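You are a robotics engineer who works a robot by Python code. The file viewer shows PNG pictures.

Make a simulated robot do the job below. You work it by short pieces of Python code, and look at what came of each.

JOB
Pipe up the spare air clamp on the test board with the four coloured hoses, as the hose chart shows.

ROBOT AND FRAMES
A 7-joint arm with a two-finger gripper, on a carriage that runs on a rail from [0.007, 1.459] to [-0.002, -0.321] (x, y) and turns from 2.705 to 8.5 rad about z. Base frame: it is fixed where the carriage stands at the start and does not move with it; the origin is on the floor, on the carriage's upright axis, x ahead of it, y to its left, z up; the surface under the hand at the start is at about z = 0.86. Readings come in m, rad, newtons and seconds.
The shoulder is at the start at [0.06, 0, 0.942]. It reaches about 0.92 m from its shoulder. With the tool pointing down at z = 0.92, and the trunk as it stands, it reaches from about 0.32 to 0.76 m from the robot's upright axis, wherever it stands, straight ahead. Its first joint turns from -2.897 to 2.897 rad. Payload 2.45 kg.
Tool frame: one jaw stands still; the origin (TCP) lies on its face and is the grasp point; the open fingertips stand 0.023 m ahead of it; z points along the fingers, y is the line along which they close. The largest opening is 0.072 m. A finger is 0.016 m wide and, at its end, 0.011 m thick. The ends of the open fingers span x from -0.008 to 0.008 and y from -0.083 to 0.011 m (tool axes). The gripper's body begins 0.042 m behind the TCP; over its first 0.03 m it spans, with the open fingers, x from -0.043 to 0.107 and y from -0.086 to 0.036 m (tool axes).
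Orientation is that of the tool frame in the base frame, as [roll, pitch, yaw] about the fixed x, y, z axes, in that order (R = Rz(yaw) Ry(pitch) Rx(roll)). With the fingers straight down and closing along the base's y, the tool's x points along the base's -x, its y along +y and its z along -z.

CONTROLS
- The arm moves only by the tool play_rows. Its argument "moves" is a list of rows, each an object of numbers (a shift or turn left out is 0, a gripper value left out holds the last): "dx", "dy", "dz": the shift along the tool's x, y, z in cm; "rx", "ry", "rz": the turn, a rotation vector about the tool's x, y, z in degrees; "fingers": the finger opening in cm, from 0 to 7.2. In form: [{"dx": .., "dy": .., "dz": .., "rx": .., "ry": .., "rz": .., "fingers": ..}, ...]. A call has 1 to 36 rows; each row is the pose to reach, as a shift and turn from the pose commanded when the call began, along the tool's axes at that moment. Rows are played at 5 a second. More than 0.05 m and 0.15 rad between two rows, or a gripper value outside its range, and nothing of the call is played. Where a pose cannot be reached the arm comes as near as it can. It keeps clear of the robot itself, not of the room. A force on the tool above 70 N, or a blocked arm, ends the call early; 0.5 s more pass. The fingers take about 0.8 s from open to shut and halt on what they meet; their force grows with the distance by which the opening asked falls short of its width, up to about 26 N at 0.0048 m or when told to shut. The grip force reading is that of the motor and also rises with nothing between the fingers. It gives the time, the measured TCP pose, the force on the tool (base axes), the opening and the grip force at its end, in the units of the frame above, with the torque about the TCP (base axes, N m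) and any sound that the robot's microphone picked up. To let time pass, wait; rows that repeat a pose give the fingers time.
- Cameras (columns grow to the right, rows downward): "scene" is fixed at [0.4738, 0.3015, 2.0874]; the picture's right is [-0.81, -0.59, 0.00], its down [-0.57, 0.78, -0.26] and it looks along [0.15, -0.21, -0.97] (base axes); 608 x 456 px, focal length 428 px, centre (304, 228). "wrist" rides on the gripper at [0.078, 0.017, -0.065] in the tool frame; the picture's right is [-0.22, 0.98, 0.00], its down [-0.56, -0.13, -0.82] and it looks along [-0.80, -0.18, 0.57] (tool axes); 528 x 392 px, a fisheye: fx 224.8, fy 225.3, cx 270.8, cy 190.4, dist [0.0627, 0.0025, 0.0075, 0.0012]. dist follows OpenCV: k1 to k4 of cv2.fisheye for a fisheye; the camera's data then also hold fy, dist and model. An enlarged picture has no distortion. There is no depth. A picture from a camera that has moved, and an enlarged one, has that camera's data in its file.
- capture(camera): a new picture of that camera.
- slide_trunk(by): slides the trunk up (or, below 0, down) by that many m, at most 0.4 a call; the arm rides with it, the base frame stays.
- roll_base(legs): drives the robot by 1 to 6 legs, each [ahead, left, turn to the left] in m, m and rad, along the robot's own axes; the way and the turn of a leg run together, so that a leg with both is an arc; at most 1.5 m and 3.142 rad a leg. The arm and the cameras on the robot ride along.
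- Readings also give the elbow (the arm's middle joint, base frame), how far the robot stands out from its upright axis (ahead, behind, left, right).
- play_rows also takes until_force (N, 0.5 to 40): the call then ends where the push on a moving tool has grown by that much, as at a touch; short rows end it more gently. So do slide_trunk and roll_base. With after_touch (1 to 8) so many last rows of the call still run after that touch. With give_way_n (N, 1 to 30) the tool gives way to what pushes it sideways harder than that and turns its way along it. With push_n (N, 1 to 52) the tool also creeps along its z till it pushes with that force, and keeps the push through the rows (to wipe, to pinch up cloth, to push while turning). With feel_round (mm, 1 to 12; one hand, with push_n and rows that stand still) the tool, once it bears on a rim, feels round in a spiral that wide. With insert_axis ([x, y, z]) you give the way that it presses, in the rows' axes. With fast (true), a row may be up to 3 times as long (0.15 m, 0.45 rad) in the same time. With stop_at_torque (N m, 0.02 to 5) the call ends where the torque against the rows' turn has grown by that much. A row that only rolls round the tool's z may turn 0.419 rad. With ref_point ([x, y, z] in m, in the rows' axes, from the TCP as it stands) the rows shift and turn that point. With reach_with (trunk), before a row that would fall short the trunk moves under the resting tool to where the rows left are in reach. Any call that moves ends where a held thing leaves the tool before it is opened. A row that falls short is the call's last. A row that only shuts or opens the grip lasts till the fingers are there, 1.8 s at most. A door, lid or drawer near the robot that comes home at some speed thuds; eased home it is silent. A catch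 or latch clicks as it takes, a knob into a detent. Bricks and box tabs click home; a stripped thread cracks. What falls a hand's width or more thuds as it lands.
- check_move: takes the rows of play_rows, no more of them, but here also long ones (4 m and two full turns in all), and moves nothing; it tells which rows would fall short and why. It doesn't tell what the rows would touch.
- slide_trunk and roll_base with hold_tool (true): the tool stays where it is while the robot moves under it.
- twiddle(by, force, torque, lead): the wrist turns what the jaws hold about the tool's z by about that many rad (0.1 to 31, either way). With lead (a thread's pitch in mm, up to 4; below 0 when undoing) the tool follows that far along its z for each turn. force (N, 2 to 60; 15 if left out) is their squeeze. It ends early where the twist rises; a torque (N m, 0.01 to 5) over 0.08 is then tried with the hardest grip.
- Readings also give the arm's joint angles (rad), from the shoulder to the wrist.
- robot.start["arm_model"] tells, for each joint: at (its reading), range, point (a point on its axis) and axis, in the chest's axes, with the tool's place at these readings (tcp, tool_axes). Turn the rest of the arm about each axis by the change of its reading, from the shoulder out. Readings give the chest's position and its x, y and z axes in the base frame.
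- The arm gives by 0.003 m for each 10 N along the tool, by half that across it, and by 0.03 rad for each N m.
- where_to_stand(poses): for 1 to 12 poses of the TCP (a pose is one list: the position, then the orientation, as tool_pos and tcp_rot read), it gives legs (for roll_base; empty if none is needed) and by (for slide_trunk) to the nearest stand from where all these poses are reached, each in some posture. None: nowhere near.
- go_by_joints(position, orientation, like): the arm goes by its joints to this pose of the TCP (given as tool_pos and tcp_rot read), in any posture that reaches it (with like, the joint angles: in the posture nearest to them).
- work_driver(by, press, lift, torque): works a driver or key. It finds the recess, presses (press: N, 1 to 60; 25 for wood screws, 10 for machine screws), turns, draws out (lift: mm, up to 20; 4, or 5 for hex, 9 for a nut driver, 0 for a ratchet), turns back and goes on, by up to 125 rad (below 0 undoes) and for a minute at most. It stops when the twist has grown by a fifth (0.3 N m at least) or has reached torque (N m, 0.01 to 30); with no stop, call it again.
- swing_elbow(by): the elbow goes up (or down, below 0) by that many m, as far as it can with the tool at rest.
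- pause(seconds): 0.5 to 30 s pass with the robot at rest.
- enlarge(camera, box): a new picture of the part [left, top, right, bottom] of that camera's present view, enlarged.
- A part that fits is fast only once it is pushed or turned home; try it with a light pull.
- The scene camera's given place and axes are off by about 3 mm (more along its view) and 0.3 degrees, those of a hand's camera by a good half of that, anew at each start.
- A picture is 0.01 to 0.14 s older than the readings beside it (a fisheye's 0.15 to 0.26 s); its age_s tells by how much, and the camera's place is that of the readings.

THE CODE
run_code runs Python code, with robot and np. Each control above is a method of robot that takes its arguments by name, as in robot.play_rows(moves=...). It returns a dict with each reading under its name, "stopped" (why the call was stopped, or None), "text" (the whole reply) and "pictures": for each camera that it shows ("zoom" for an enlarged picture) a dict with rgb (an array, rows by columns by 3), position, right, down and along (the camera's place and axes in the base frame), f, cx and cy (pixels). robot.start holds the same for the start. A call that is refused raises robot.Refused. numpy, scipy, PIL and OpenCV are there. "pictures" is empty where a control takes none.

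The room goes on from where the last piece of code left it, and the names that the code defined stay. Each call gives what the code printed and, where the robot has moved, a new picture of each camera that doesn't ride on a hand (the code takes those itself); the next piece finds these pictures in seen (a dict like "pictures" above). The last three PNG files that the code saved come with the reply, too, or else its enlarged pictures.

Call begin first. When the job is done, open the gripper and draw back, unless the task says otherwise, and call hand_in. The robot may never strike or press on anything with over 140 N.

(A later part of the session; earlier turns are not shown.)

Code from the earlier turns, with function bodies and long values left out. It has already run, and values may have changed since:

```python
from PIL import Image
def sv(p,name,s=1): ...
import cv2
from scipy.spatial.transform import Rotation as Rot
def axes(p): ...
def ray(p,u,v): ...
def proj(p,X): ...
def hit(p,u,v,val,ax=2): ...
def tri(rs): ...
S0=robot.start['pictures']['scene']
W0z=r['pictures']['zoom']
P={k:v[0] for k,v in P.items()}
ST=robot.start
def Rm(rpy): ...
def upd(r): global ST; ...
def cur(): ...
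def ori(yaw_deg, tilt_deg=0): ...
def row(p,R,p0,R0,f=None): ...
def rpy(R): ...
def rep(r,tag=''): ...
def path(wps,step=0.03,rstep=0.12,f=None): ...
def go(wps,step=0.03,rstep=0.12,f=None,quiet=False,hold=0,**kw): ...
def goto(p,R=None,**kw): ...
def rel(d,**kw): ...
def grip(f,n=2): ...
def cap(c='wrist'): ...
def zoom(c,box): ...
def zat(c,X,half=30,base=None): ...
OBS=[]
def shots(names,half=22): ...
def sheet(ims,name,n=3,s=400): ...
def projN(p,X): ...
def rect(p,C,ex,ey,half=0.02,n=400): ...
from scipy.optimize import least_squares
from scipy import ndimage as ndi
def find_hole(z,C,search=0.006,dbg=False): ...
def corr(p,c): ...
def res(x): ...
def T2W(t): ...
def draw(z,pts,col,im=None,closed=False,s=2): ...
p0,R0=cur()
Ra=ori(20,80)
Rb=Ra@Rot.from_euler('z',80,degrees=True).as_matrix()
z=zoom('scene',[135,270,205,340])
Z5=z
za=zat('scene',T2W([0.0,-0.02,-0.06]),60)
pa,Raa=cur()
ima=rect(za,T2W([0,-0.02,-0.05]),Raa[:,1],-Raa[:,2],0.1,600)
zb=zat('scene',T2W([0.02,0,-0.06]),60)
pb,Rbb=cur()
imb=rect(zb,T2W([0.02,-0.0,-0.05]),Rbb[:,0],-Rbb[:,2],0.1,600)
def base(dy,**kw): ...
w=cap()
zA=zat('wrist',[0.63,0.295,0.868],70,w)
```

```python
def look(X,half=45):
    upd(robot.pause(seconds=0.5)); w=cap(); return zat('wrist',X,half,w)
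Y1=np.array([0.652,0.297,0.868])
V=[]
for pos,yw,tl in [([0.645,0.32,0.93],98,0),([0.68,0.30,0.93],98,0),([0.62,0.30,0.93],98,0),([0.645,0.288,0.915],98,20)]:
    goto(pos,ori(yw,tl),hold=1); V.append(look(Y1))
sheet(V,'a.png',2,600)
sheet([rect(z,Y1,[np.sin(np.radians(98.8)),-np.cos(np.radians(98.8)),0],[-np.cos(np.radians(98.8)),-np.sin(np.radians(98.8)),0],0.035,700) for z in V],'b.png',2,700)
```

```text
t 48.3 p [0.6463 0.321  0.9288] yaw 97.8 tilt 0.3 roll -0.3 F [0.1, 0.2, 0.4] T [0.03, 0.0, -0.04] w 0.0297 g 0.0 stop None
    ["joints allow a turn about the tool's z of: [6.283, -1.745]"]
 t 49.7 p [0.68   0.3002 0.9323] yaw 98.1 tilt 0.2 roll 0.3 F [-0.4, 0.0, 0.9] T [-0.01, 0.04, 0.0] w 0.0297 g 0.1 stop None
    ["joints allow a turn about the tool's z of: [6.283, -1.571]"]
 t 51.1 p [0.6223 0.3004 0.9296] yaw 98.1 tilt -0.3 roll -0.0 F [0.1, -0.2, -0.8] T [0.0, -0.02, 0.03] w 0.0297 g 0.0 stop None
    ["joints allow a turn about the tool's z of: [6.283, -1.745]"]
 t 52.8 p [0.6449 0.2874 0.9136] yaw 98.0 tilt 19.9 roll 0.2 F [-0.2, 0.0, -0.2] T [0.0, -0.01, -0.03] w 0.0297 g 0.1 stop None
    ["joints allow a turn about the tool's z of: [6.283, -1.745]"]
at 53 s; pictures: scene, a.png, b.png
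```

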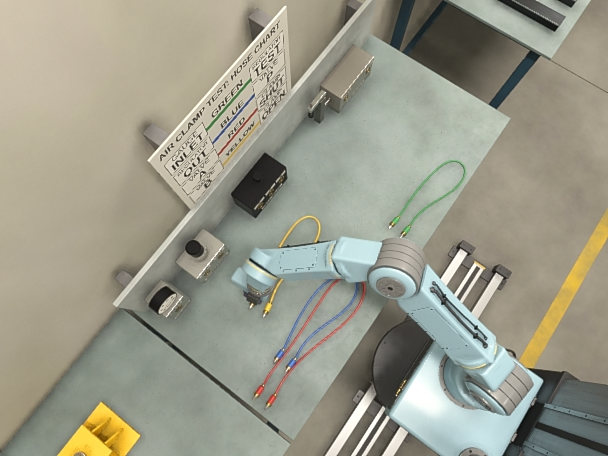

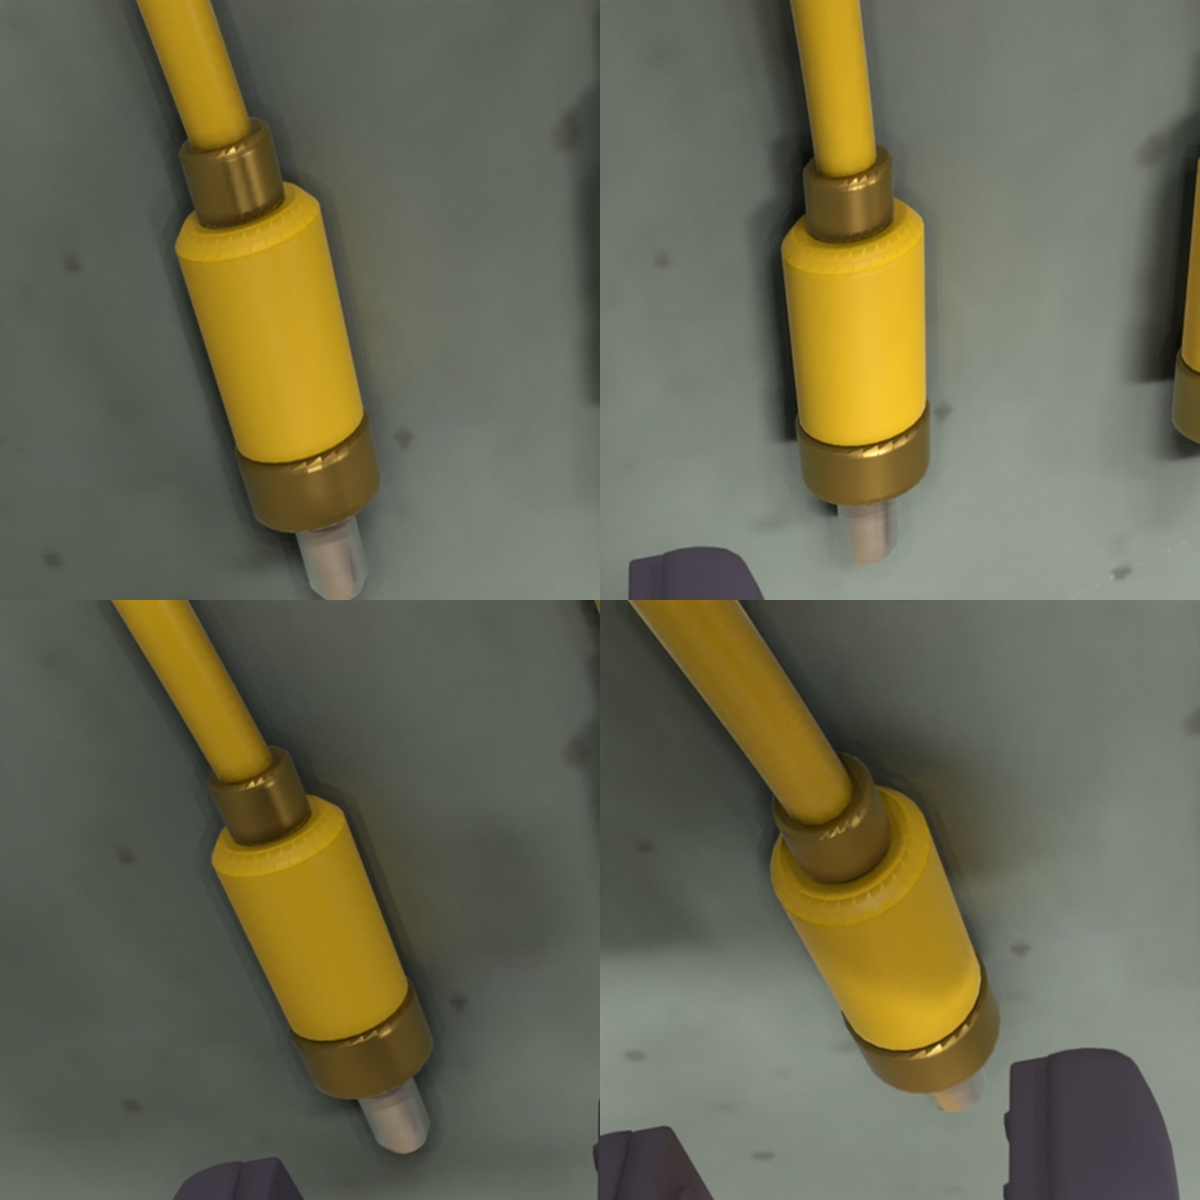

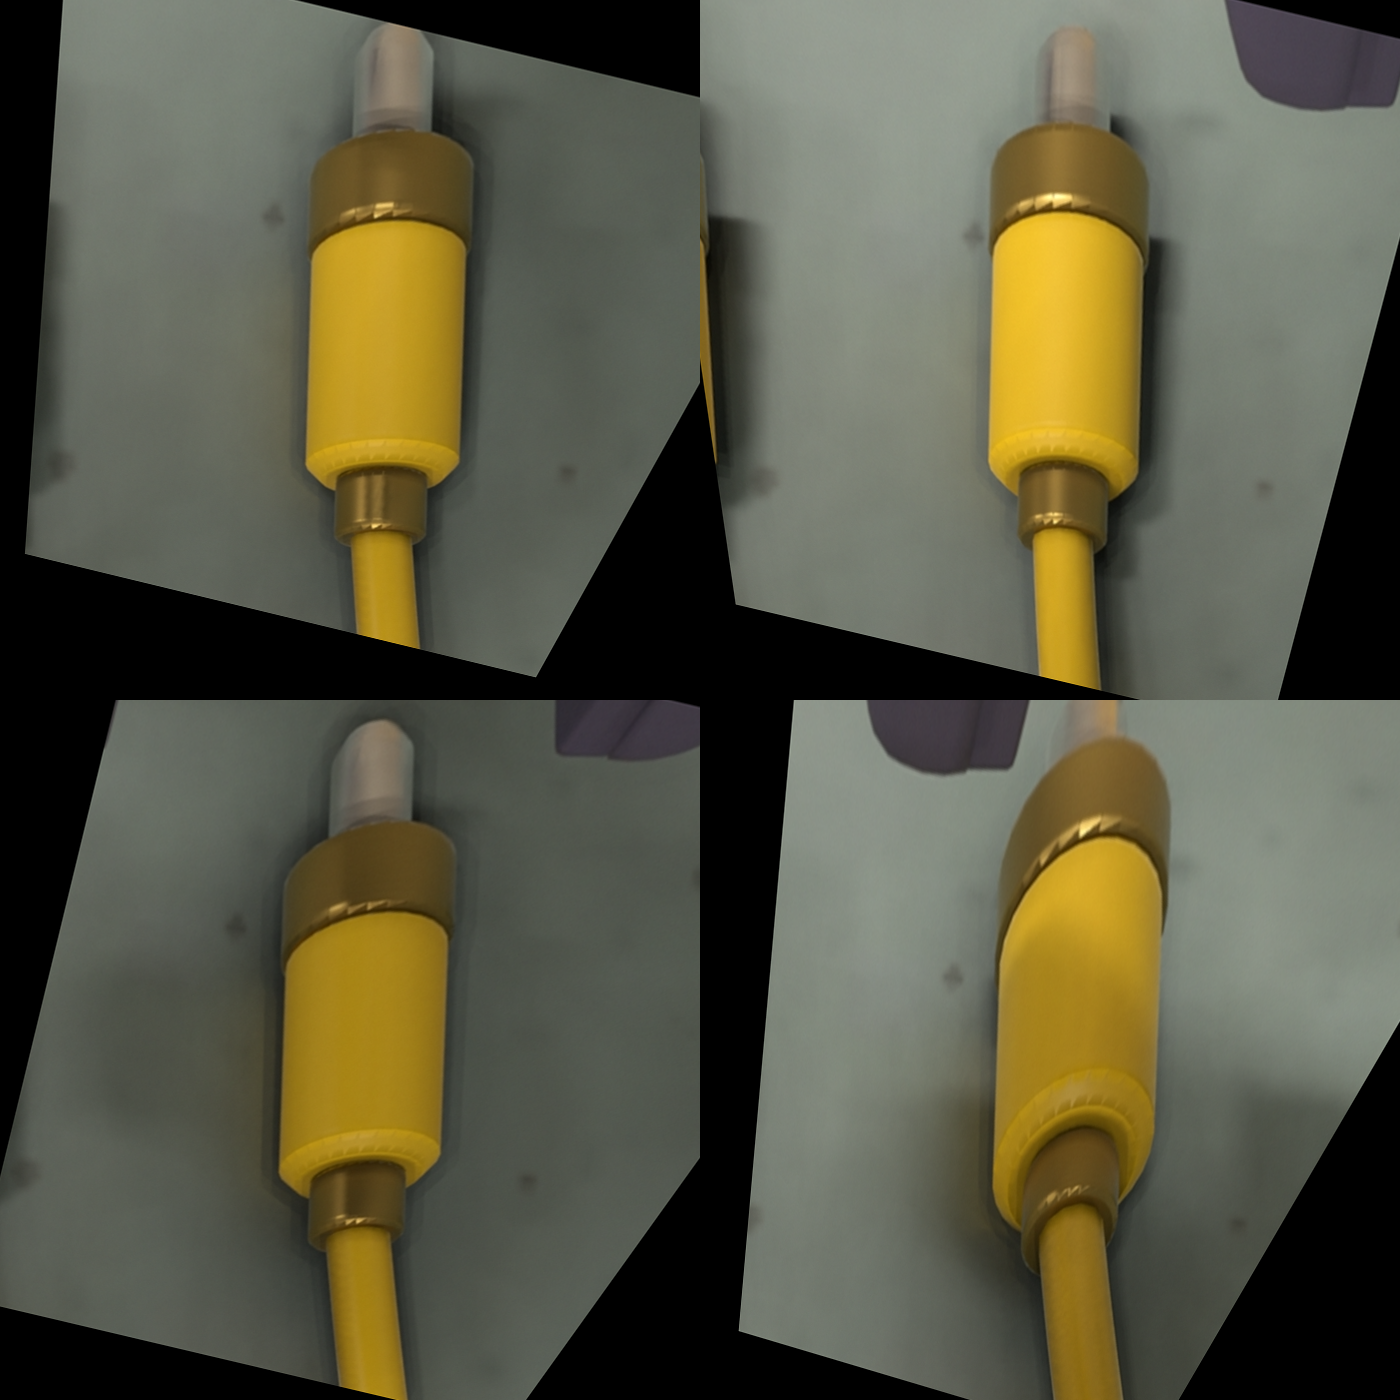

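```python
DIM=dict(rb=0.0075,rc=0.0078,rf=0.0045,rh=0.003,s1=-0.008,s2=-0.0305,s3=-0.032,s4=-0.038)
def frame(a):
    a=a/np.linalg.norm(a); e1=np.cross([0,0,1.],a); e1/=np.linalg.norm(e1); return a,e1,np.cross(a,e1)
def dirv(yaw,pit): return np.array([np.cos(pit)*np.cos(yaw),np.cos(pit)*np.sin(yaw),np.sin(pit)])
def model_pts(z,C,a,D=None):
    # returns points and tangents of the visible edges; C = centre of the collar's front face
    D=D or DIM; a=a/np.linalg.norm(a); v=np.array(z['position'])-C; n=v-a*(v@a); dist=np.linalg.norm(n); n/=dist; t=np.cross(a,n)
    X=[];T=[];K=[]
    def line(r,sa,sb,m,k):
        ph=np.arccos(r/dist)
        for sg in(1,-1):
            for s in np.linspace(sa,sb,m): X.append(C+a*s+r*(n*np.cos(ph)+sg*t*np.sin(ph)));T.append(a);K.append(k)
    def arc(r,s,lim,m,k):
        for ph in np.radians(np.linspace(-lim,lim,m)): X.append(C+a*s+r*(n*np.cos(ph)+t*np.sin(ph)));T.append(-n*np.sin(ph)+t*np.cos(ph));K.append(k)
    line(D['rb'],D['s2']+0.001,D['s1']-0.002,16,0)
    arc(D['rb'],D['s1'],72,24,1)
    arc(D['rf'],D['s3'],75,14,2)
    arc(D['rc']-0.0003,0,65,18,3)
    arc(D['rh'],D['s4'],70,10,4)
    return np.array(X),np.array(T),np.array(K)
def feat(z):
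    lab=cv2.cvtColor(z['rgb'],cv2.COLOR_RGB2LAB).astype(np.float32); lab[...,0]*=0.6
    return cv2.GaussianBlur(lab,(0,0),0.9)
def samp(F,uv):
    uv=uv.astype(np.float32); return cv2.remap(F,uv[...,0]-0.5,uv[...,1]-0.5,cv2.INTER_LINEAR,borderMode=cv2.BORDER_REPLICATE)
def occluded(z,X):
    # by the two fingers (tool pose and opening stored with the picture)
    if 'tp' not in z: return np.zeros(len(X),bool)
    o=z['tR'].T@(np.array(z['position'])-z['tp']); Xt=(X-z['tp'])@z['tR']; out=np.zeros(len(X),bool)
    for lo,hi in (([-0.0095,-0.0002,-0.045],[0.0095,0.014,0.0245]),([-0.0095,-z['g']-0.014,-0.045],[0.0095,-z['g']-0.001,0.0245])):
        d=Xt-o; t0=(np.array(lo)-o)/d; t1=(np.array(hi)-o)/d
        tn=np.minimum(t0,t1).max(1); tf=np.maximum(t0,t1).min(1); out|=(tn<tf)&(tn<1.0)
    return out
def edges(z,C,a,rng_m,D=None):
    if 'F' not in z: z['F']=feat(z)
    X,T,K=model_pts(z,C,a,D); uv=projN(z,X); tt=projN(z,X+T*1e-4)-uv; tt/=np.linalg.norm(tt,axis=1)[:,None]; nn=np.stack([-tt[:,1],tt[:,0]],1)
    sc=np.linalg.norm(projN(z,C+z['right']*1e-3)-projN(z,C))/1e-3; R=max(3,rng_m*sc)
    s=np.arange(-R,R+.01,0.5); S=samp(z['F'],uv[:,None]+nn[:,None]*s[None,:,None])
    g=np.linalg.norm(np.gradient(S,axis=1),axis=2)*2; gw=g*np.exp(-0.5*(s/(R*0.9))**2); j=gw.argmax(1)
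    H,W=z['rgb'].shape[:2]
    ok=(g[np.arange(len(j)),j]>1.5)&(j>0)&(j<len(s)-1)&(uv[:,0]>3)&(uv[:,0]<W-3)&(uv[:,1]>3)&(uv[:,1]<H-3)&~occluded(z,X)
    return uv+nn*s[j][:,None],nn,ok,sc
def fit_plug(zs,C,yaw,pit=0.,prior=None,free=(),rngs=(0.002,0.0015,0.001,0.0006,0.0004)):
    x=np.r_[C,yaw,pit,[DIM[k] for k in free]]
    def un(x):
        D=dict(DIM); D.update(zip(free,x[5:])); return x[:3],dirv(x[3],x[4]),D
    for rg in rngs:
        c,a,D=un(x); E=[edges(z,c,a,rg,D) for z in zs]
        def f(x):
            c,a,D=un(x); out=[]
            for z,(e,nn,ok,sc) in zip(zs,E):
                uv=projN(z,model_pts(z,c,a,D)[0]); out.append((((uv-e)*nn).sum(1)/sc/0.00015)[ok])
            if prior: out.append(np.array(prior(c,a)))
            return np.concatenate(out)
        n0=sum(e[2].sum() for e in E)
        def loss(zz):
            rho=np.stack([np.log1p(zz),1/(1+zz),-1/(1+zz)**2]); rho[0,n0:]=zz[n0:]; rho[1,n0:]=1; rho[2,n0:]=0; return rho
        sol=least_squares(f,x,loss=loss,x_scale=np.r_[[1e-3]*3,0.03,0.03,[1e-3]*len(free)],max_nfev=25); x=sol.x
    c,a,D=un(x); rr=f(x)[:n0]
    return c,a,D,dict(n=int(n0),inl=float((abs(rr)<1.5).mean()),med=float(np.median(abs(rr))*0.15))
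def overlay(z,c,a,D=None,s=1.5):
    im=cv2.resize(z['rgb'],None,fx=s,fy=s,interpolation=cv2.INTER_CUBIC); X=model_pts(z,c,a,D)[0]; oc=occluded(z,X)
    for (u,v),o in zip(projN(z,X)*s,oc): cv2.circle(im,(int(u),int(v)),2,(90,90,90) if o else (0,255,255),-1)
    u,v=projN(z,c+a*0.012)*s; cv2.drawMarker(im,(int(u),int(v)),(255,0,255),cv2.MARKER_CROSS,14,1)
    return im
h=dirv(np.radians(98),0); e=np.array([h[1],-h[0],0])
C0=Y1+h*0.0175+e*0.003
c,a,Dm,q=fit_plug(V[:3],C0,np.radians(97.5),free=('rb','s1','s3','s4'),rngs=(0.003,0.002,0.0015,0.001,0.0006,0.0004))
print(c,a,Dm,q)
sheet([overlay(z,c,a,Dm) for z in V],'a.png',2,600)
```

```text
[0.6523 0.3154 0.8672] [-0.1238  0.9923  0.0097] {'rb': np.float64(0.008535995001265409), 'rc': 0.0078, 'rf': 0.0045, 'rh': 0.003, 's1': np.float64(-0.009037037944184714), 's2': -0.0305, 's3': np.float64(-0.030499652082752546), 's4': np.float64(-0.03659452569195342)} {'n': 264, 'inl': 0.7575757575757576, 'med': 0.12185304837667066}
at 53 s; pictures: a.png
```

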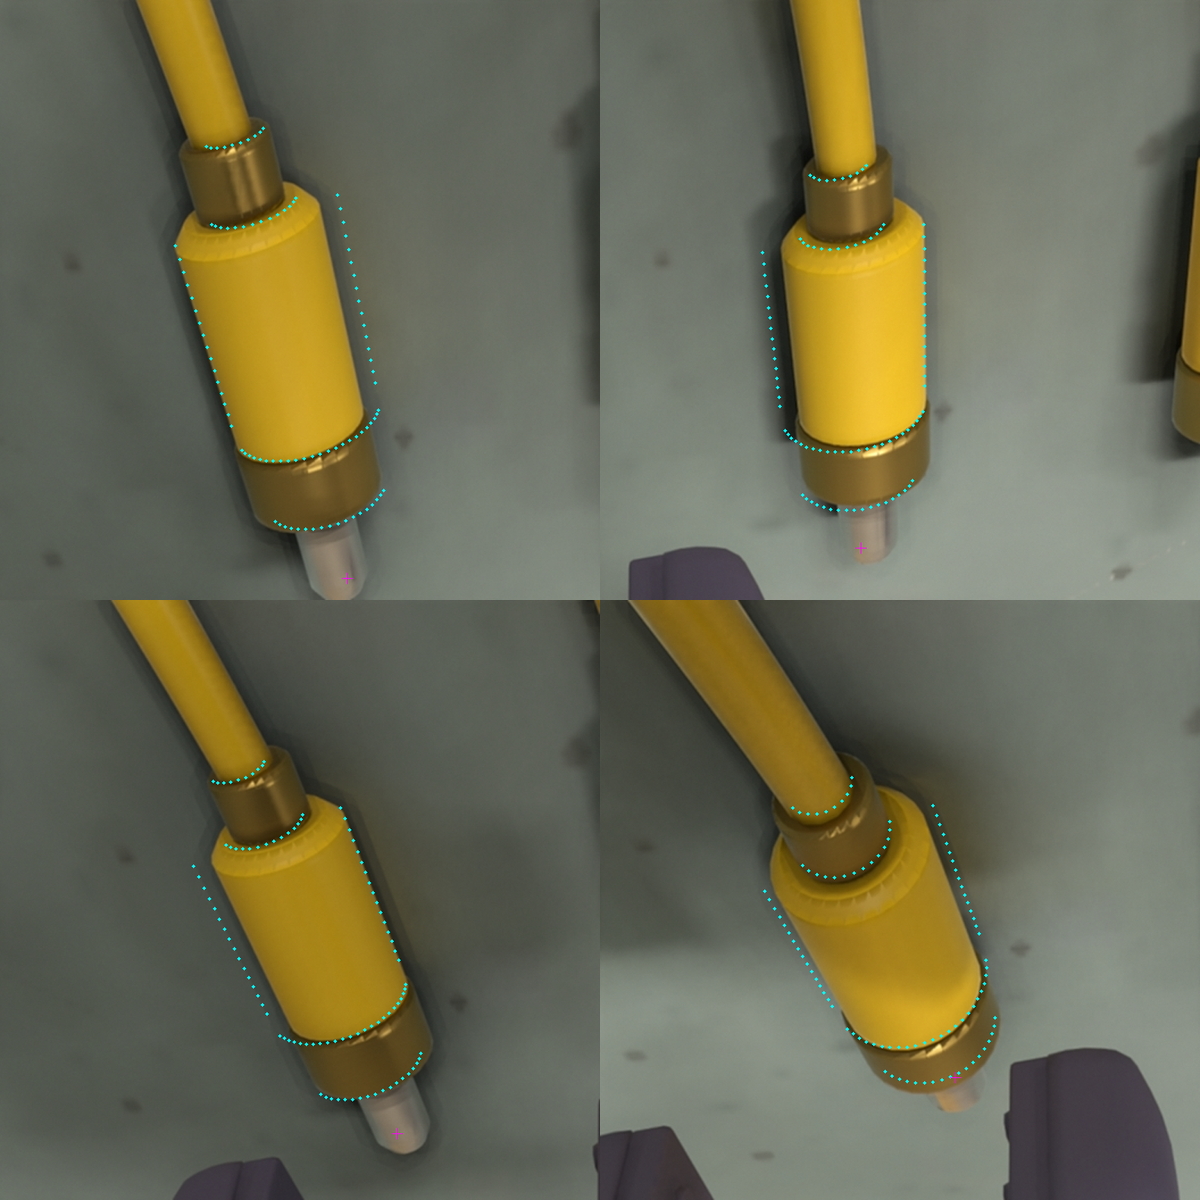

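```python
ims=[];DD=[]
for z in V:
    c,a,Dm,q=fit_plug([z],C0,np.radians(97.5),prior=lambda c,a:[(c[2]-0.868)/0.004,(a[2]-0.01)/0.03],rngs=(0.003,0.003,0.002,0.0015))
    c,a,Dm,q=fit_plug([z],c,np.arctan2(a[1],a[0]),np.arcsin(a[2]),prior=lambda c,a:[(c[2]-0.868)/0.004,(a[2]-0.01)/0.01],free=('s1','s3','s4'),rngs=(0.0015,0.001,0.0006,0.0004))
    print(c,a,np.array([Dm[k] for k in('s1','s3','s4')]),q); ims.append(overlay(z,c,a,Dm)); DD.append(Dm)
sheet(ims,'a.png',2,600)
```

```text
[0.6531 0.3143 0.8694] [-0.1251  0.992   0.0142] [-0.0084 -0.0317 -0.0372] {'n': 85, 'inl': 0.9882352941176471, 'med': 0.009525510628753266}
[0.6513 0.3145 0.8676] [-0.1283  0.9917  0.0125] [-0.0085 -0.0302 -0.0362] {'n': 98, 'inl': 1.0, 'med': 0.0029049194467959598}
[0.6508 0.3142 0.8687] [-0.1253  0.992   0.0162] [-0.0084 -0.0313 -0.0384] {'n': 90, 'inl': 0.9444444444444444, 'med': 0.003060342166872459}
[0.652  0.3151 0.8686] [-0.1258  0.992   0.014 ] [-0.0089 -0.0309 -0.0368] {'n': 98, 'inl': 1.0, 'med': 0.014483355016558553}
at 53 s; pictures: a.png
```

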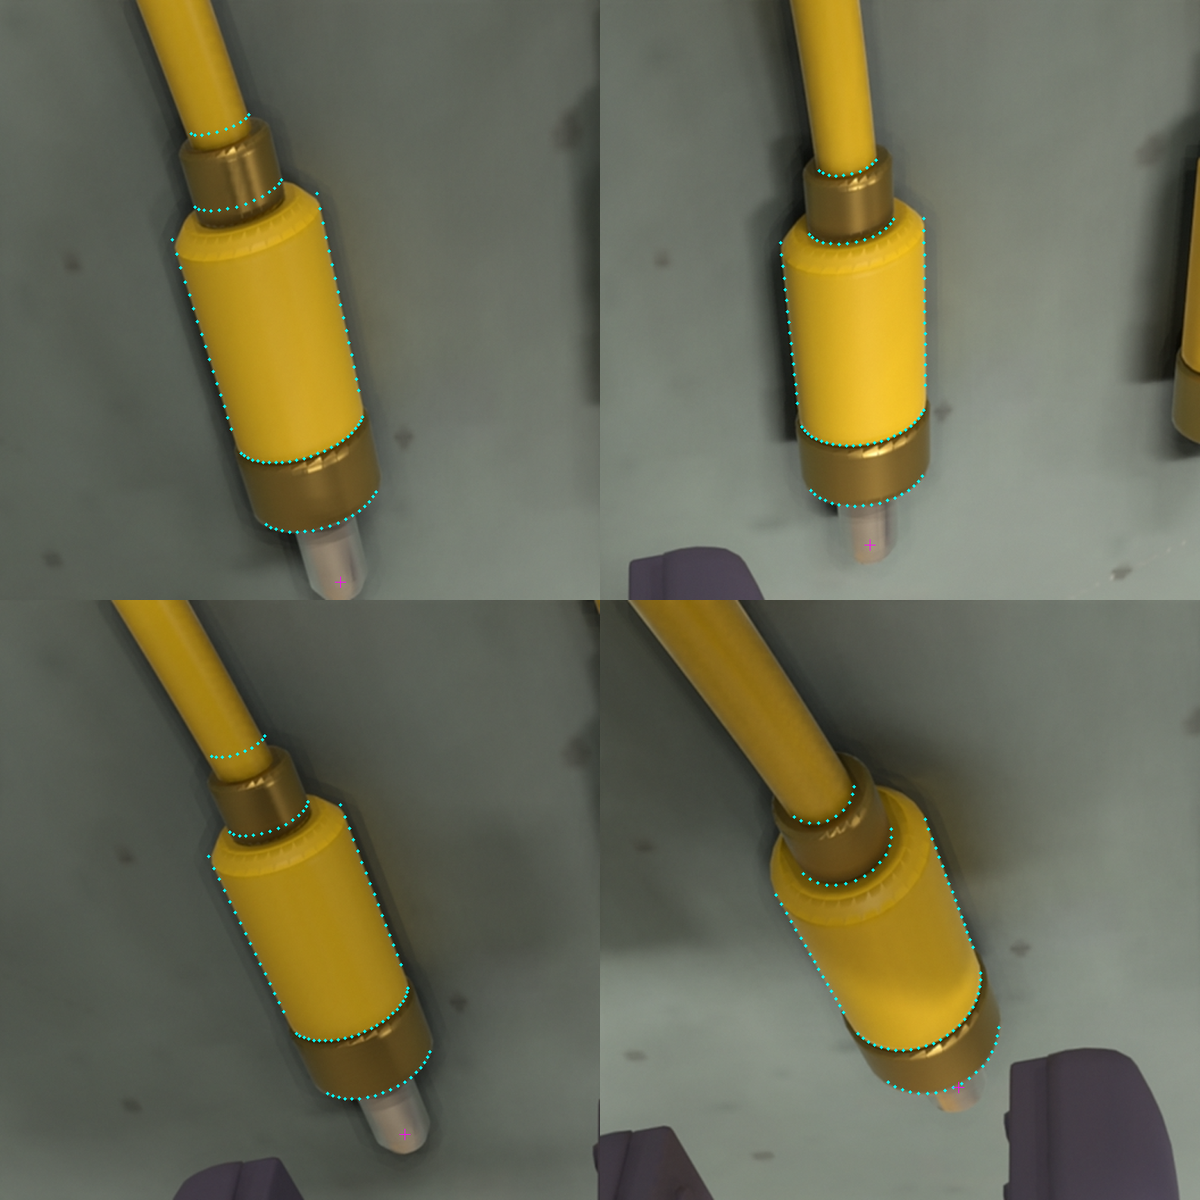

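```python
def edges(z,C,a,rng_m,D=None):
    if 'F' not in z: z['F']=feat(z)
    X,T,K=model_pts(z,C,a,D); uv=projN(z,X); tt=projN(z,X+T*1e-4)-uv; tt/=np.linalg.norm(tt,axis=1)[:,None]; nn=np.stack([-tt[:,1],tt[:,0]],1)
    sc=np.linalg.norm(projN(z,C+z['right']*1e-3)-projN(z,C))/1e-3; R=max(3,rng_m*sc)
    s=np.arange(-np.ceil(R)-1,np.ceil(R)+1.01,0.5)
    S=sum(samp(z['F'],uv[:,None]+nn[:,None]*s[None,:,None]+tt[:,None]*o) for o in(-2,0,2))/3
    g=ndi.gaussian_filter1d(np.linalg.norm(np.gradient(S,axis=1),axis=2)*2,1.2,axis=1,mode='nearest')
    pk=np.zeros_like(g,bool); pk[:,1:-1]=(g[:,1:-1]>g[:,:-2])&(g[:,1:-1]>=g[:,2:])
    gw=g*np.exp(-0.5*(s/(R*1.0))**2)*pk; j=np.clip(gw.argmax(1),1,len(s)-2); I=np.arange(len(j))
    den=g[I,j-1]-2*g[I,j]+g[I,j+1]; off=np.clip(0.5*(g[I,j-1]-g[I,j+1])/np.where(abs(den)<1e-6,-1e-6,den),-1,1)
    H,W=z['rgb'].shape[:2]
    ok=(gw.max(1)>1.2)&(uv[:,0]>3)&(uv[:,0]<W-3)&(uv[:,1]>3)&(uv[:,1]<H-3)&~occluded(z,X)
    return uv+nn*(s[j]+off*0.5)[:,None],nn,ok,sc
DIM.update(s1=-0.0085,s2=-0.0285,s3=-0.0302,s4=-0.0362)
ims=[]
for z in V:
    c,a,Dm,q=fit_plug([z],C0,np.radians(97.5),prior=lambda c,a:[(c[2]-0.868)/0.004,(a[2]-0.01)/0.03],rngs=(0.003,0.003,0.002,0.0015,0.001))
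    print(' fixed',c,a,q)
    c,a,Dm,q=fit_plug([z],c,np.arctan2(a[1],a[0]),np.arcsin(a[2]),prior=lambda c,a:[(c[2]-0.868)/0.004,(a[2]-0.01)/0.003],free=('s1','s3','s4'),rngs=(0.001,0.0006,0.0004))
    print(c,a,np.array([Dm[k] for k in('s1','s3','s4')]),q); ims.append(overlay(z,c,a,Dm)); DD.append(Dm)
sheet(ims,'a.png',2,600)
```

```text
fixed [0.6532 0.3143 0.8693] [-0.1227  0.9924  0.009 ] {'n': 98, 'inl': 0.9081632653061225, 'med': 0.02108109212537437}
[0.6532 0.3144 0.8692] [-0.1227  0.9924  0.0102] [-0.0085 -0.0302 -0.0362] {'n': 98, 'inl': 0.9591836734693877, 'med': 0.01665959371114113}
 fixed [0.6513 0.3144 0.8678] [-0.1279  0.9917  0.0116] {'n': 98, 'inl': 0.9591836734693877, 'med': 0.015598429176846597}
[0.6513 0.3143 0.8678] [-0.128   0.9917  0.0102] [-0.0085 -0.0302 -0.0362] {'n': 98, 'inl': 0.9897959183673469, 'med': 0.012199503587142443}
 fixed [0.6509 0.3144 0.8685] [-0.1255  0.992   0.0162] {'n': 98, 'inl': 0.9387755102040817, 'med': 0.012540174702909773}
[0.6509 0.3143 0.8685] [-0.1235  0.9923  0.0105] [-0.0085 -0.0302 -0.0362] {'n': 98, 'inl': 0.9795918367346939, 'med': 0.015486653496901849}
 fixed [0.652  0.3149 0.8688] [-0.1302  0.991   0.0299] {'n': 98, 'inl': 0.9795918367346939, 'med': 0.029732484296920887}
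[0.652  0.3152 0.8686] [-0.1239  0.9922  0.0104] [-0.0089 -0.031  -0.037 ] {'n': 98, 'inl': 0.9897959183673469, 'med': 0.0175728331919424}
at 53 s; pictures: a.png
```

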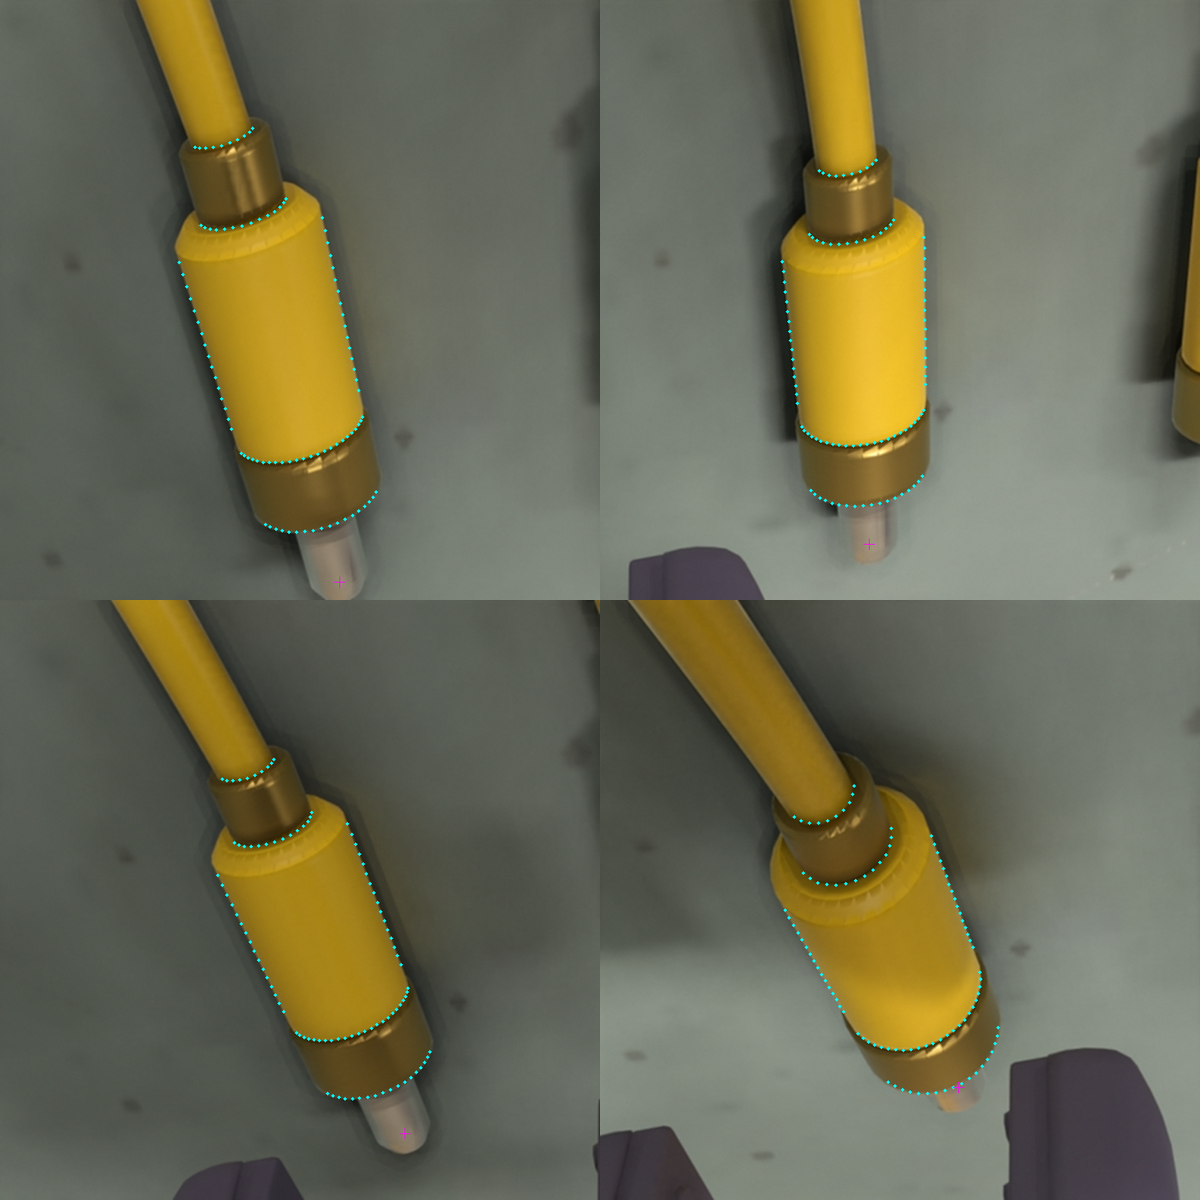

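```python
Ms=[(o['pose'][1].T@(o['w']['position']-o['pose'][0]),o['pose'][1].T@axes(o['w'])) for o in OBS[2:]]
print(np.array([m[0] for m in Ms]))
MP=np.mean([m[0] for m in Ms],0); MR=Rot.from_matrix([m[1] for m in Ms]).mean().as_matrix(); print(MP,MR)
def fix(z):
    p,R=cur(); z=dict(z); A=R@MR; z['position']=p+R@MP; z['right'],z['down'],z['along']=A[:,0],A[:,1],A[:,2]
    z['tp'],z['tR'],z['g']=p,R,ST['gripper_width']; return z
WB=cap()
def wz(X,half=45):
    b=fix(WB); u,v=proj(b,X); u=min(max(u,half),528-half); v=min(max(v,half),392-half)
    return fix(zoom('wrist',[u-half,v-half,u+half,v+half]))
def settle(t=0.5): return upd(robot.pause(seconds=t))
def yp(a): return np.arctan2(a[1],a[0]),np.arcsin(a[2]/np.linalg.norm(a))
def see_plug(C,a,bench=True,half=50,wide=0.003):
    z=wz(C-a*0.018,half); y,pt=yp(a); best=None
    pr=(lambda c,aa:[(c[2]-0.8685)/0.003,(aa[2]-0.015)/0.03]) if bench else None
    e1=frame(a)[1]
    for off in ([0,0],[1,0],[-1,0],[0,1],[0,-1],[0,2],[0,-2],[2,0],[-2,0]):
        c,aa,Dm,q=fit_plug([z],C+e1*off[0]*wide+a*off[1]*wide*1.3,y,pt,prior=pr,rngs=(0.003,0.002,0.0015,0.001,0.0005))
        sc=q['inl']*q['n']
        if best is None or sc>best[0]: best=(sc,c,aa,q)
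        if q['inl']>0.9 and q['n']>70: break
    sc,c,aa,q=best; p,R=cur()
    print('plug',c,'yaw %.1f pitch %.1f'%tuple(np.degrees(yp(aa))),'| tool',R.T@(c-p),R.T@aa,q)
    return c,aa,z
BZ=0.8607
def grasp_pose(C,a,tilt,gap=0.002,clear=0.0012,s=-0.0185):
    yw=np.degrees(yp(a)[0]); R=ori(yw,tilt); t=np.radians(tilt)
    G=C+a*s; h=(C[2]-0.0078)+clear+0.023*np.cos(t)+0.008*np.sin(t); zt=(h-G[2])/np.cos(t)
    return G-R@np.array([0,-0.0075-gap,zt]),R
C=np.array([0.652,0.3147,0.8685]); A=dirv(np.radians(97.2),0.01)
p,R=grasp_pose(C,A,15); print(p)
goto(p+[0,0,0.02],R,f=2.6,hold=2); settle()
C,A,z=see_plug(C,A); Image.fromarray(overlay(z,C,A)).save('a.png')
```

```text
[[ 0.0766  0.0177 -0.0665]
 [ 0.0782  0.0185 -0.0645]
 [ 0.0784  0.0168 -0.0658]
 [ 0.0763  0.0175 -0.0649]
 [ 0.0783  0.019  -0.0644]
 [ 0.078   0.0187 -0.0644]
 [ 0.0769  0.0176 -0.0659]]
[ 0.0775  0.018  -0.0652] [[-0.2178 -0.5597 -0.7996]
 [ 0.976  -0.1239 -0.1791]
 [ 0.0012 -0.8194  0.5733]]
[0.6455 0.2904 0.8862]
 t 54.2 p [0.6435 0.2891 0.9073] yaw 97.0 tilt 15.4 roll -0.5 F [0.3, 0.5, -0.2] T [0.04, -0.04, -0.02] w 0.0255 g 0.1 stop None
    ['mean force: [0.2, -0.08, 0.0]', "joints allow a turn about the tool's z of: [6.283, -1.745]"]
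plug [0.6513 0.3145 0.8688] yaw 97.3 pitch 1.6 | tool [-0.013  -0.0107  0.0437] [-0.9713  0.0035  0.2379] {'n': 86, 'inl': 0.9883720930232558, 'med': 0.024471570501656912}
at 55 s; pictures: scene, a.png
```

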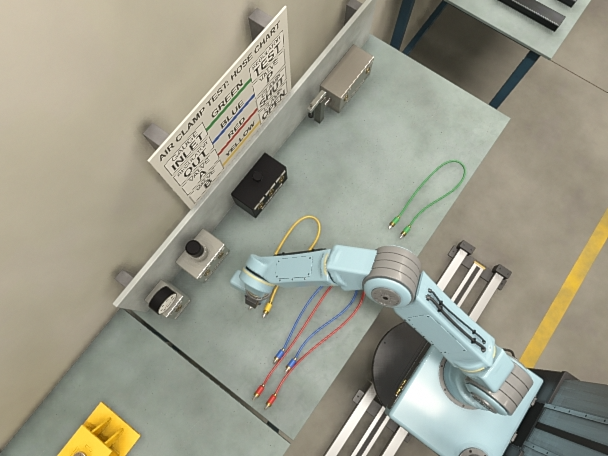

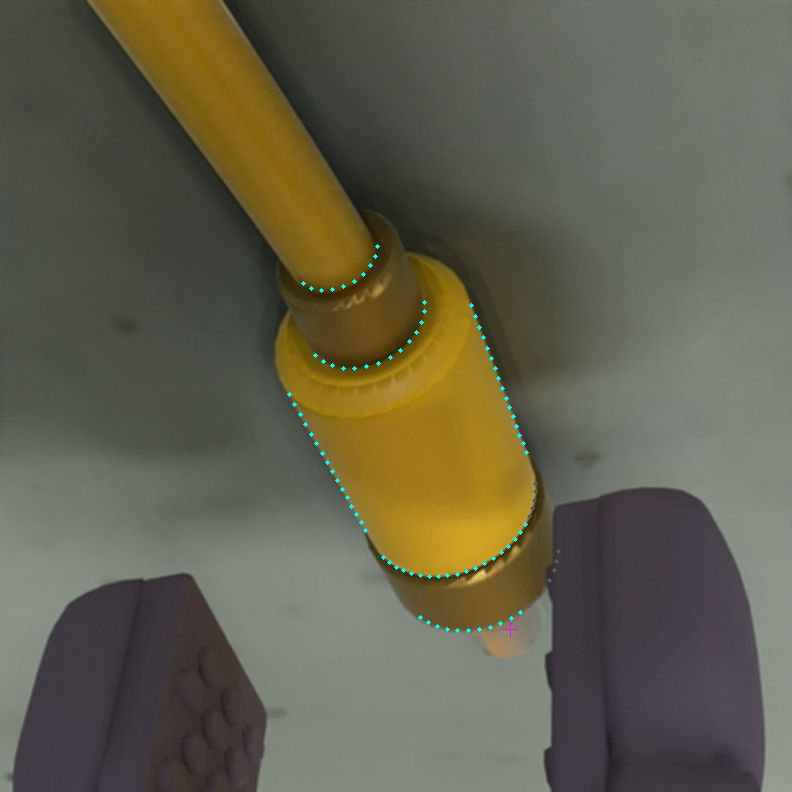

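```python
g=ST['gripper_width']
for t,uv in (([0.008,0.0005,0.023],(554,504)),([0.008,-g-0.0009,0.023],(189,574)),([-0.008,-g-0.0009,0.023],(266,714))):
    print(projN(z,T2W(t))*1.5,uv)
print('px per mm',np.linalg.norm(projN(z,T2W([0.008,0.001,0.023]))-projN(z,T2W([0.008,0,0.023])))*1.5)
p,R=grasp_pose(C,A,15,gap=0.0015)
r=goto(p+[0,0,-0.003],R,step=0.003,until_force=2.5)
settle(); rep(ST)
C,A,z=see_plug(C,A); Image.fromarray(overlay(z,C,A)).save('a.png')
```

```text
[541.9309 503.1783] (554, 504)
[185.3999 567.3041] (189, 574)
[266.6249 715.2501] (266, 714)
px per mm 14.060339038130138
 t 57.2 p [0.6466 0.2918 0.8843] yaw 97.1 tilt 14.7 roll -0.1 F [0.7, 0.0, 0.1] T [0.01, -0.02, -0.02] w 0.0255 g 0.0 stop stopped in row 9: the force on the tool changed by as much as was asked; the commanded pose now lies on the row's line, as far along as the tool got
    ["joints allow a turn about the tool's z of: [6.283, -1.745]", "stopped in row 9: the force on the tool changed by as much as was asked; the commanded pose now lies on the row's line, as far along as the tool got"]
 t 57.7 p [0.6469 0.2909 0.8856] yaw 97.1 tilt 14.7 roll -0.1 F [-0.5, -0.1, -0.2] T [0.01, 0.02, -0.01] w 0.0255 g 0.0 stop None
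    ['mean force: [0.06, 0.02, 0.53]']
plug [0.6522 0.3139 0.8695] yaw 97.5 pitch 1.4 | tool [-0.0174 -0.0081  0.0212] [-0.9733  0.0069  0.2295] {'n': 61, 'inl': 0.9672131147540983, 'med': 0.04689658535771478}
at 58 s; pictures: scene, a.png
```

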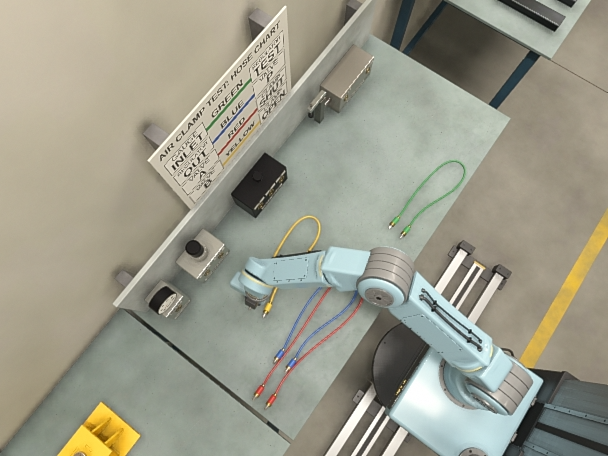

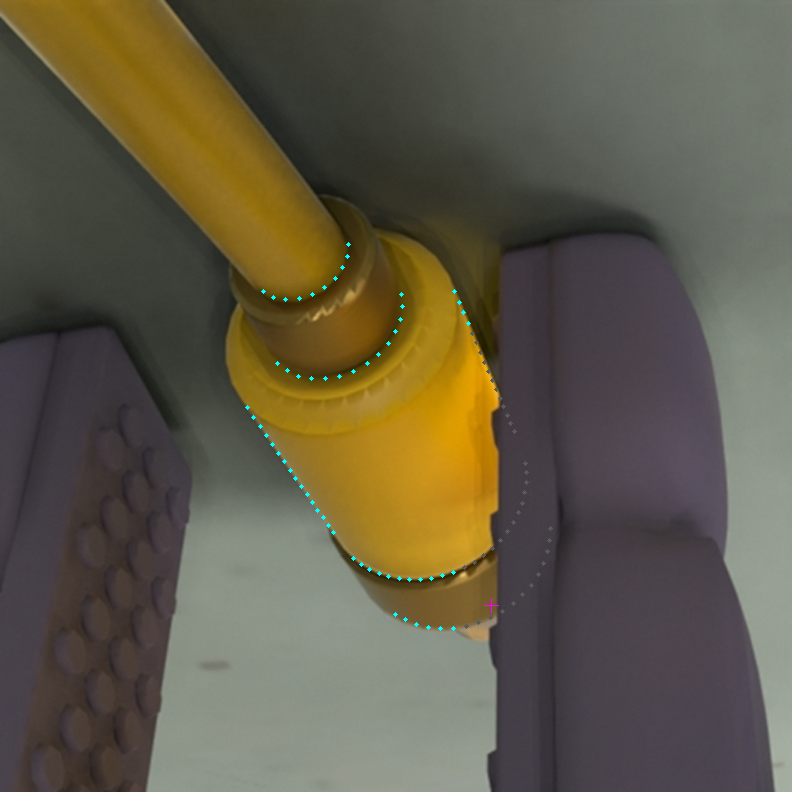

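```python
rel([0,0,0.0005],quiet=True)
grip(1.75,2); grip(0,3)
rel([0,0,0.03],step=0.01,hold=1); settle()
p,R=cur()
C,A,z=see_plug(T2W([-0.0174,-0.0075,0.0215]),R@np.array([-0.97,0,0.24]),bench=False); Image.fromarray(overlay(z,C,A)).save('a.png')
HC,HA=R.T@(C-p),R.T@A
```

```text
grip t 58.9 p [0.6441 0.2906 0.8837] yaw 97.1 tilt 14.7 roll -0.1 F [0.0, 0.7, -0.1] T [0.01, -0.03, 0.02] w 0.0176 g 0.0 stop None
    ['mean force: [-0.11, -0.21, 0.05]', "joints allow a turn about the tool's z of: [6.283, -1.745]"]
grip t 60.1 p [0.6441 0.2907 0.8837] yaw 97.1 tilt 14.7 roll -0.1 F [0.1, 0.8, -0.9] T [-0.01, 0.01, 0.01] w 0.0136 g 26.1 stop None
    ['mean force: [0.31, -0.23, 0.1]', "joints allow a turn about the tool's z of: [6.283, -1.745]"]
 t 61.3 p [0.6459 0.2919 0.9144] yaw 97.1 tilt 14.7 roll -0.1 F [0.6, -0.2, -0.1] T [-0.02, 0.01, -0.02] w 0.0136 g 25.8 stop None
    ["joints allow a turn about the tool's z of: [6.283, -1.745]"]
plug [0.6499 0.3203 0.8962] yaw 97.6 pitch 3.6 | tool [-0.0224 -0.0075  0.0245] [-0.9815  0.0089  0.1914] {'n': 54, 'inl': 0.9814814814814815, 'med': 0.05424948478222158}
at 62 s; pictures: scene, a.png
```

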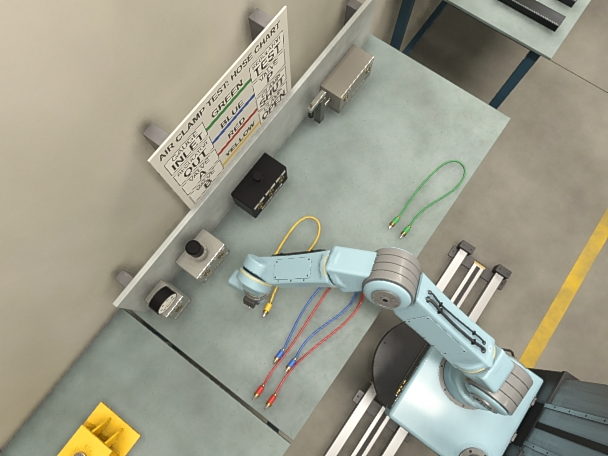

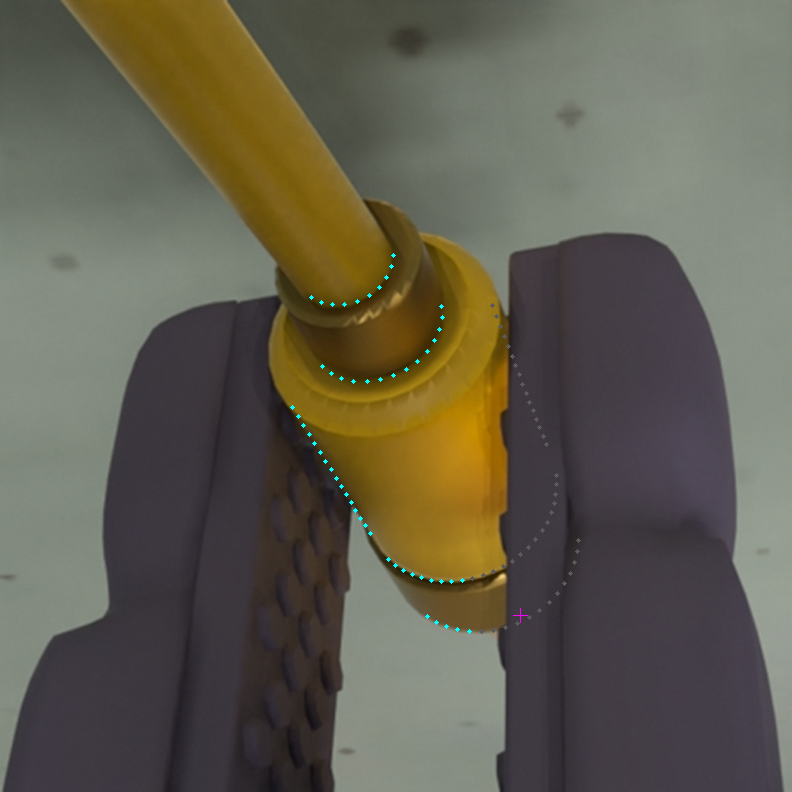

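```python
def model_pts(z,C,a,D=None):
    D=D or DIM; a=a/np.linalg.norm(a); v=np.array(z['position'])-C; n=v-a*(v@a); dist=np.linalg.norm(n); n/=dist; t=np.cross(a,n)
    X=[];T=[];K=[]
    def line(r,sa,sb,m,k):
        ph=np.arccos(r/dist); s=np.linspace(sa,sb,m)[:,None]
        for sg in(1,-1):
            X.append(C+a*s+r*(n*np.cos(ph)+sg*t*np.sin(ph)));T.append(np.tile(a,(m,1)));K.extend([k]*m)
    def arc(r,s,lo,hi,m,k):
        ph=np.radians(np.linspace(lo,hi,m))[:,None]
        X.append(C+a*s+r*(n*np.cos(ph)+t*np.sin(ph)));T.append(-n*np.sin(ph)+t*np.cos(ph));K.extend([k]*m)
    line(D['rb'],D['s2']+0.001,D['s1']-0.002,16,0)
    arc(D['rb'],D['s1'],-72,72,24,1)
    arc(D['rf'],D['s3'],-80,80,16,2)
    arc(D['rc']-0.0003,0,-65,65,18,3)
    arc(D['rh'],D['s4'],-70,70,10,4)
    arc(D['rb'],D['s2'],88,130,10,5); arc(D['rb'],D['s2'],-130,-88,10,5)
    return np.concatenate(X),np.concatenate(T),np.array(K)
zheld=z
for zz in V[3:]:
    c,a,Dm,q=fit_plug([zz],np.array([0.652,0.3150,0.8686]),np.radians(97.2),0.01,prior=lambda c,a:[(a[2]-0.01)/0.003],free=('s1','s2','s3','s4'),rngs=(0.001,0.0006,0.0004))
    print(c,a,np.array([Dm[k] for k in('s1','s2','s3','s4')]),q)
for zz in V:
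    c,a,Dm,q=fit_plug([zz],np.array([0.652,0.3150,0.8686]),np.radians(97.2),0.01,rngs=(0.002,0.0015,0.001,0.0006,0.0004)); print(c,a,q)
p,R=cur()
c,a,Dm,q=fit_plug([z],T2W([-0.0174,-0.0072,0.0215]),*yp(R@np.array([-0.97,0,0.24])),rngs=(0.002,0.0015,0.001,0.0006,0.0004))
print(R.T@(c-p),R.T@a,q); Image.fromarray(overlay(z,c,a)).save('a.png')
```

```text
[0.652  0.3152 0.8686] [-0.1233  0.9923  0.0105] [-0.0089 -0.0293 -0.031  -0.037 ] {'n': 120, 'inl': 0.975, 'med': 0.018422669417594597}
[0.6531 0.3142 0.8695] [-0.1219  0.9925  0.0019] {'n': 116, 'inl': 0.9310344827586207, 'med': 0.03528142680349124}
[0.6514 0.3142 0.868 ] [-0.1284  0.9917  0.0064] {'n': 120, 'inl': 0.975, 'med': 0.02296402698958257}
[0.6508 0.3141 0.8687] [-0.1223  0.9925  0.0083] {'n': 119, 'inl': 0.9495798319327731, 'med': 0.024197912821921616}
[0.652  0.3144 0.8691] [-0.1282  0.9914  0.0261] {'n': 120, 'inl': 0.975, 'med': 0.03626101818843077}
[-0.0178 -0.0061  0.0211] [-0.973   0.004   0.2309] {'n': 74, 'inl': 0.8378378378378378, 'med': 0.0538776005568515}
at 62 s; pictures: a.png
```

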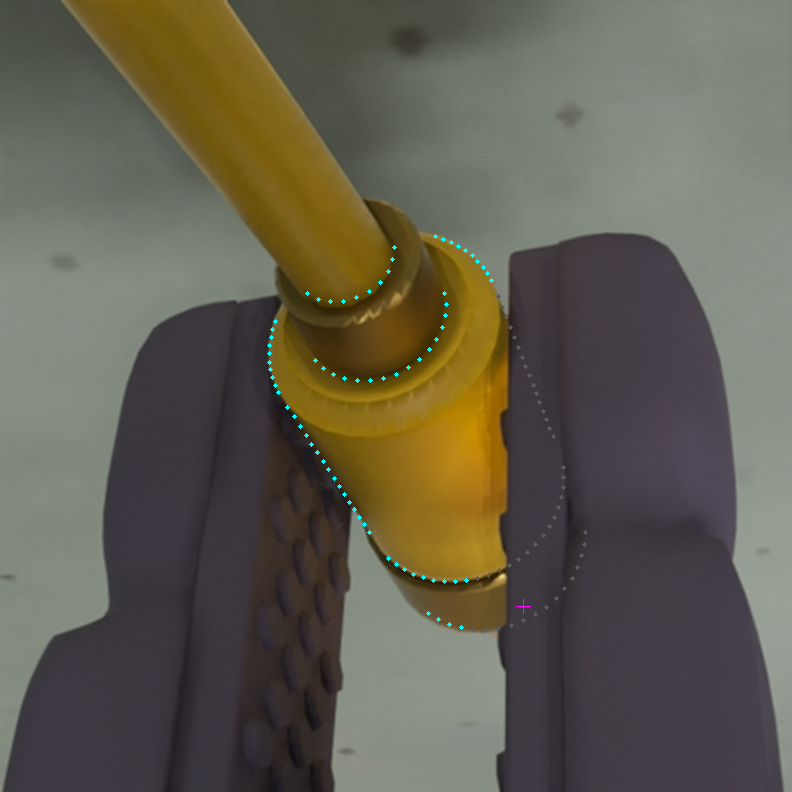

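```python
DIM.update(s1=-0.0089,s2=-0.0293,s3=-0.031,s4=-0.037)
HC,HA=np.array([-0.0178,-0.0061,0.0213]),np.array([-0.968,0.0,0.25])
def see_held(show=None):
    global HC,HA
    p,R=cur(); z=wz(T2W(HC-HA*0.018),50); best=None
    pr=lambda c,a:[((R.T@a)[1])/0.01]
    for off in ([0,0,0],[0,0,0.002],[0,0,-0.002],[0.004,0,0],[-0.004,0,0]):
        c,a,Dm,q=fit_plug([z],T2W(HC+np.array(off)),*yp(R@HA),prior=pr,rngs=(0.002,0.0015,0.001,0.0006,0.0004))
        if best is None or q['inl']*q['n']>best[0]: best=(q['inl']*q['n'],c,a,q)
        if q['inl']>0.88 and q['n']>65: break
    _,c,a,q=best
    HC,HA=R.T@(c-p),R.T@a
    print('held',HC,'lean %.1f side %.1f'%(np.degrees(np.arctan2(HA[2],-HA[0])),np.degrees(HA[1])),q)
    im=overlay(z,c,a)
    if show: Image.fromarray(im).save(show)
    return im
see_held()
go([([0.66,0.28,0.96],ori(80,15)),([0.70,0.18,0.98],ori(35,15)),([0.71,0.04,0.97],ori(0,15))],step=0.02,rstep=0.08)
sv(cap(),'a.png',1.5)
```

```text
held [-0.0187 -0.0063  0.0217] lean 13.7 side -0.1 {'n': 75, 'inl': 0.84, 'med': 0.05732102886750175}
 t 66.6 p [0.7105 0.0385 0.9706] yaw 0.0 tilt 14.9 roll 0.4 F [-0.6, -0.6, 0.3] T [0.0, 0.01, 0.03] w 0.0136 g 26.3 stop None
    ["joints allow a turn about the tool's z of: [4.538, -3.142]"]
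at 67 s; pictures: scene, a.png
```

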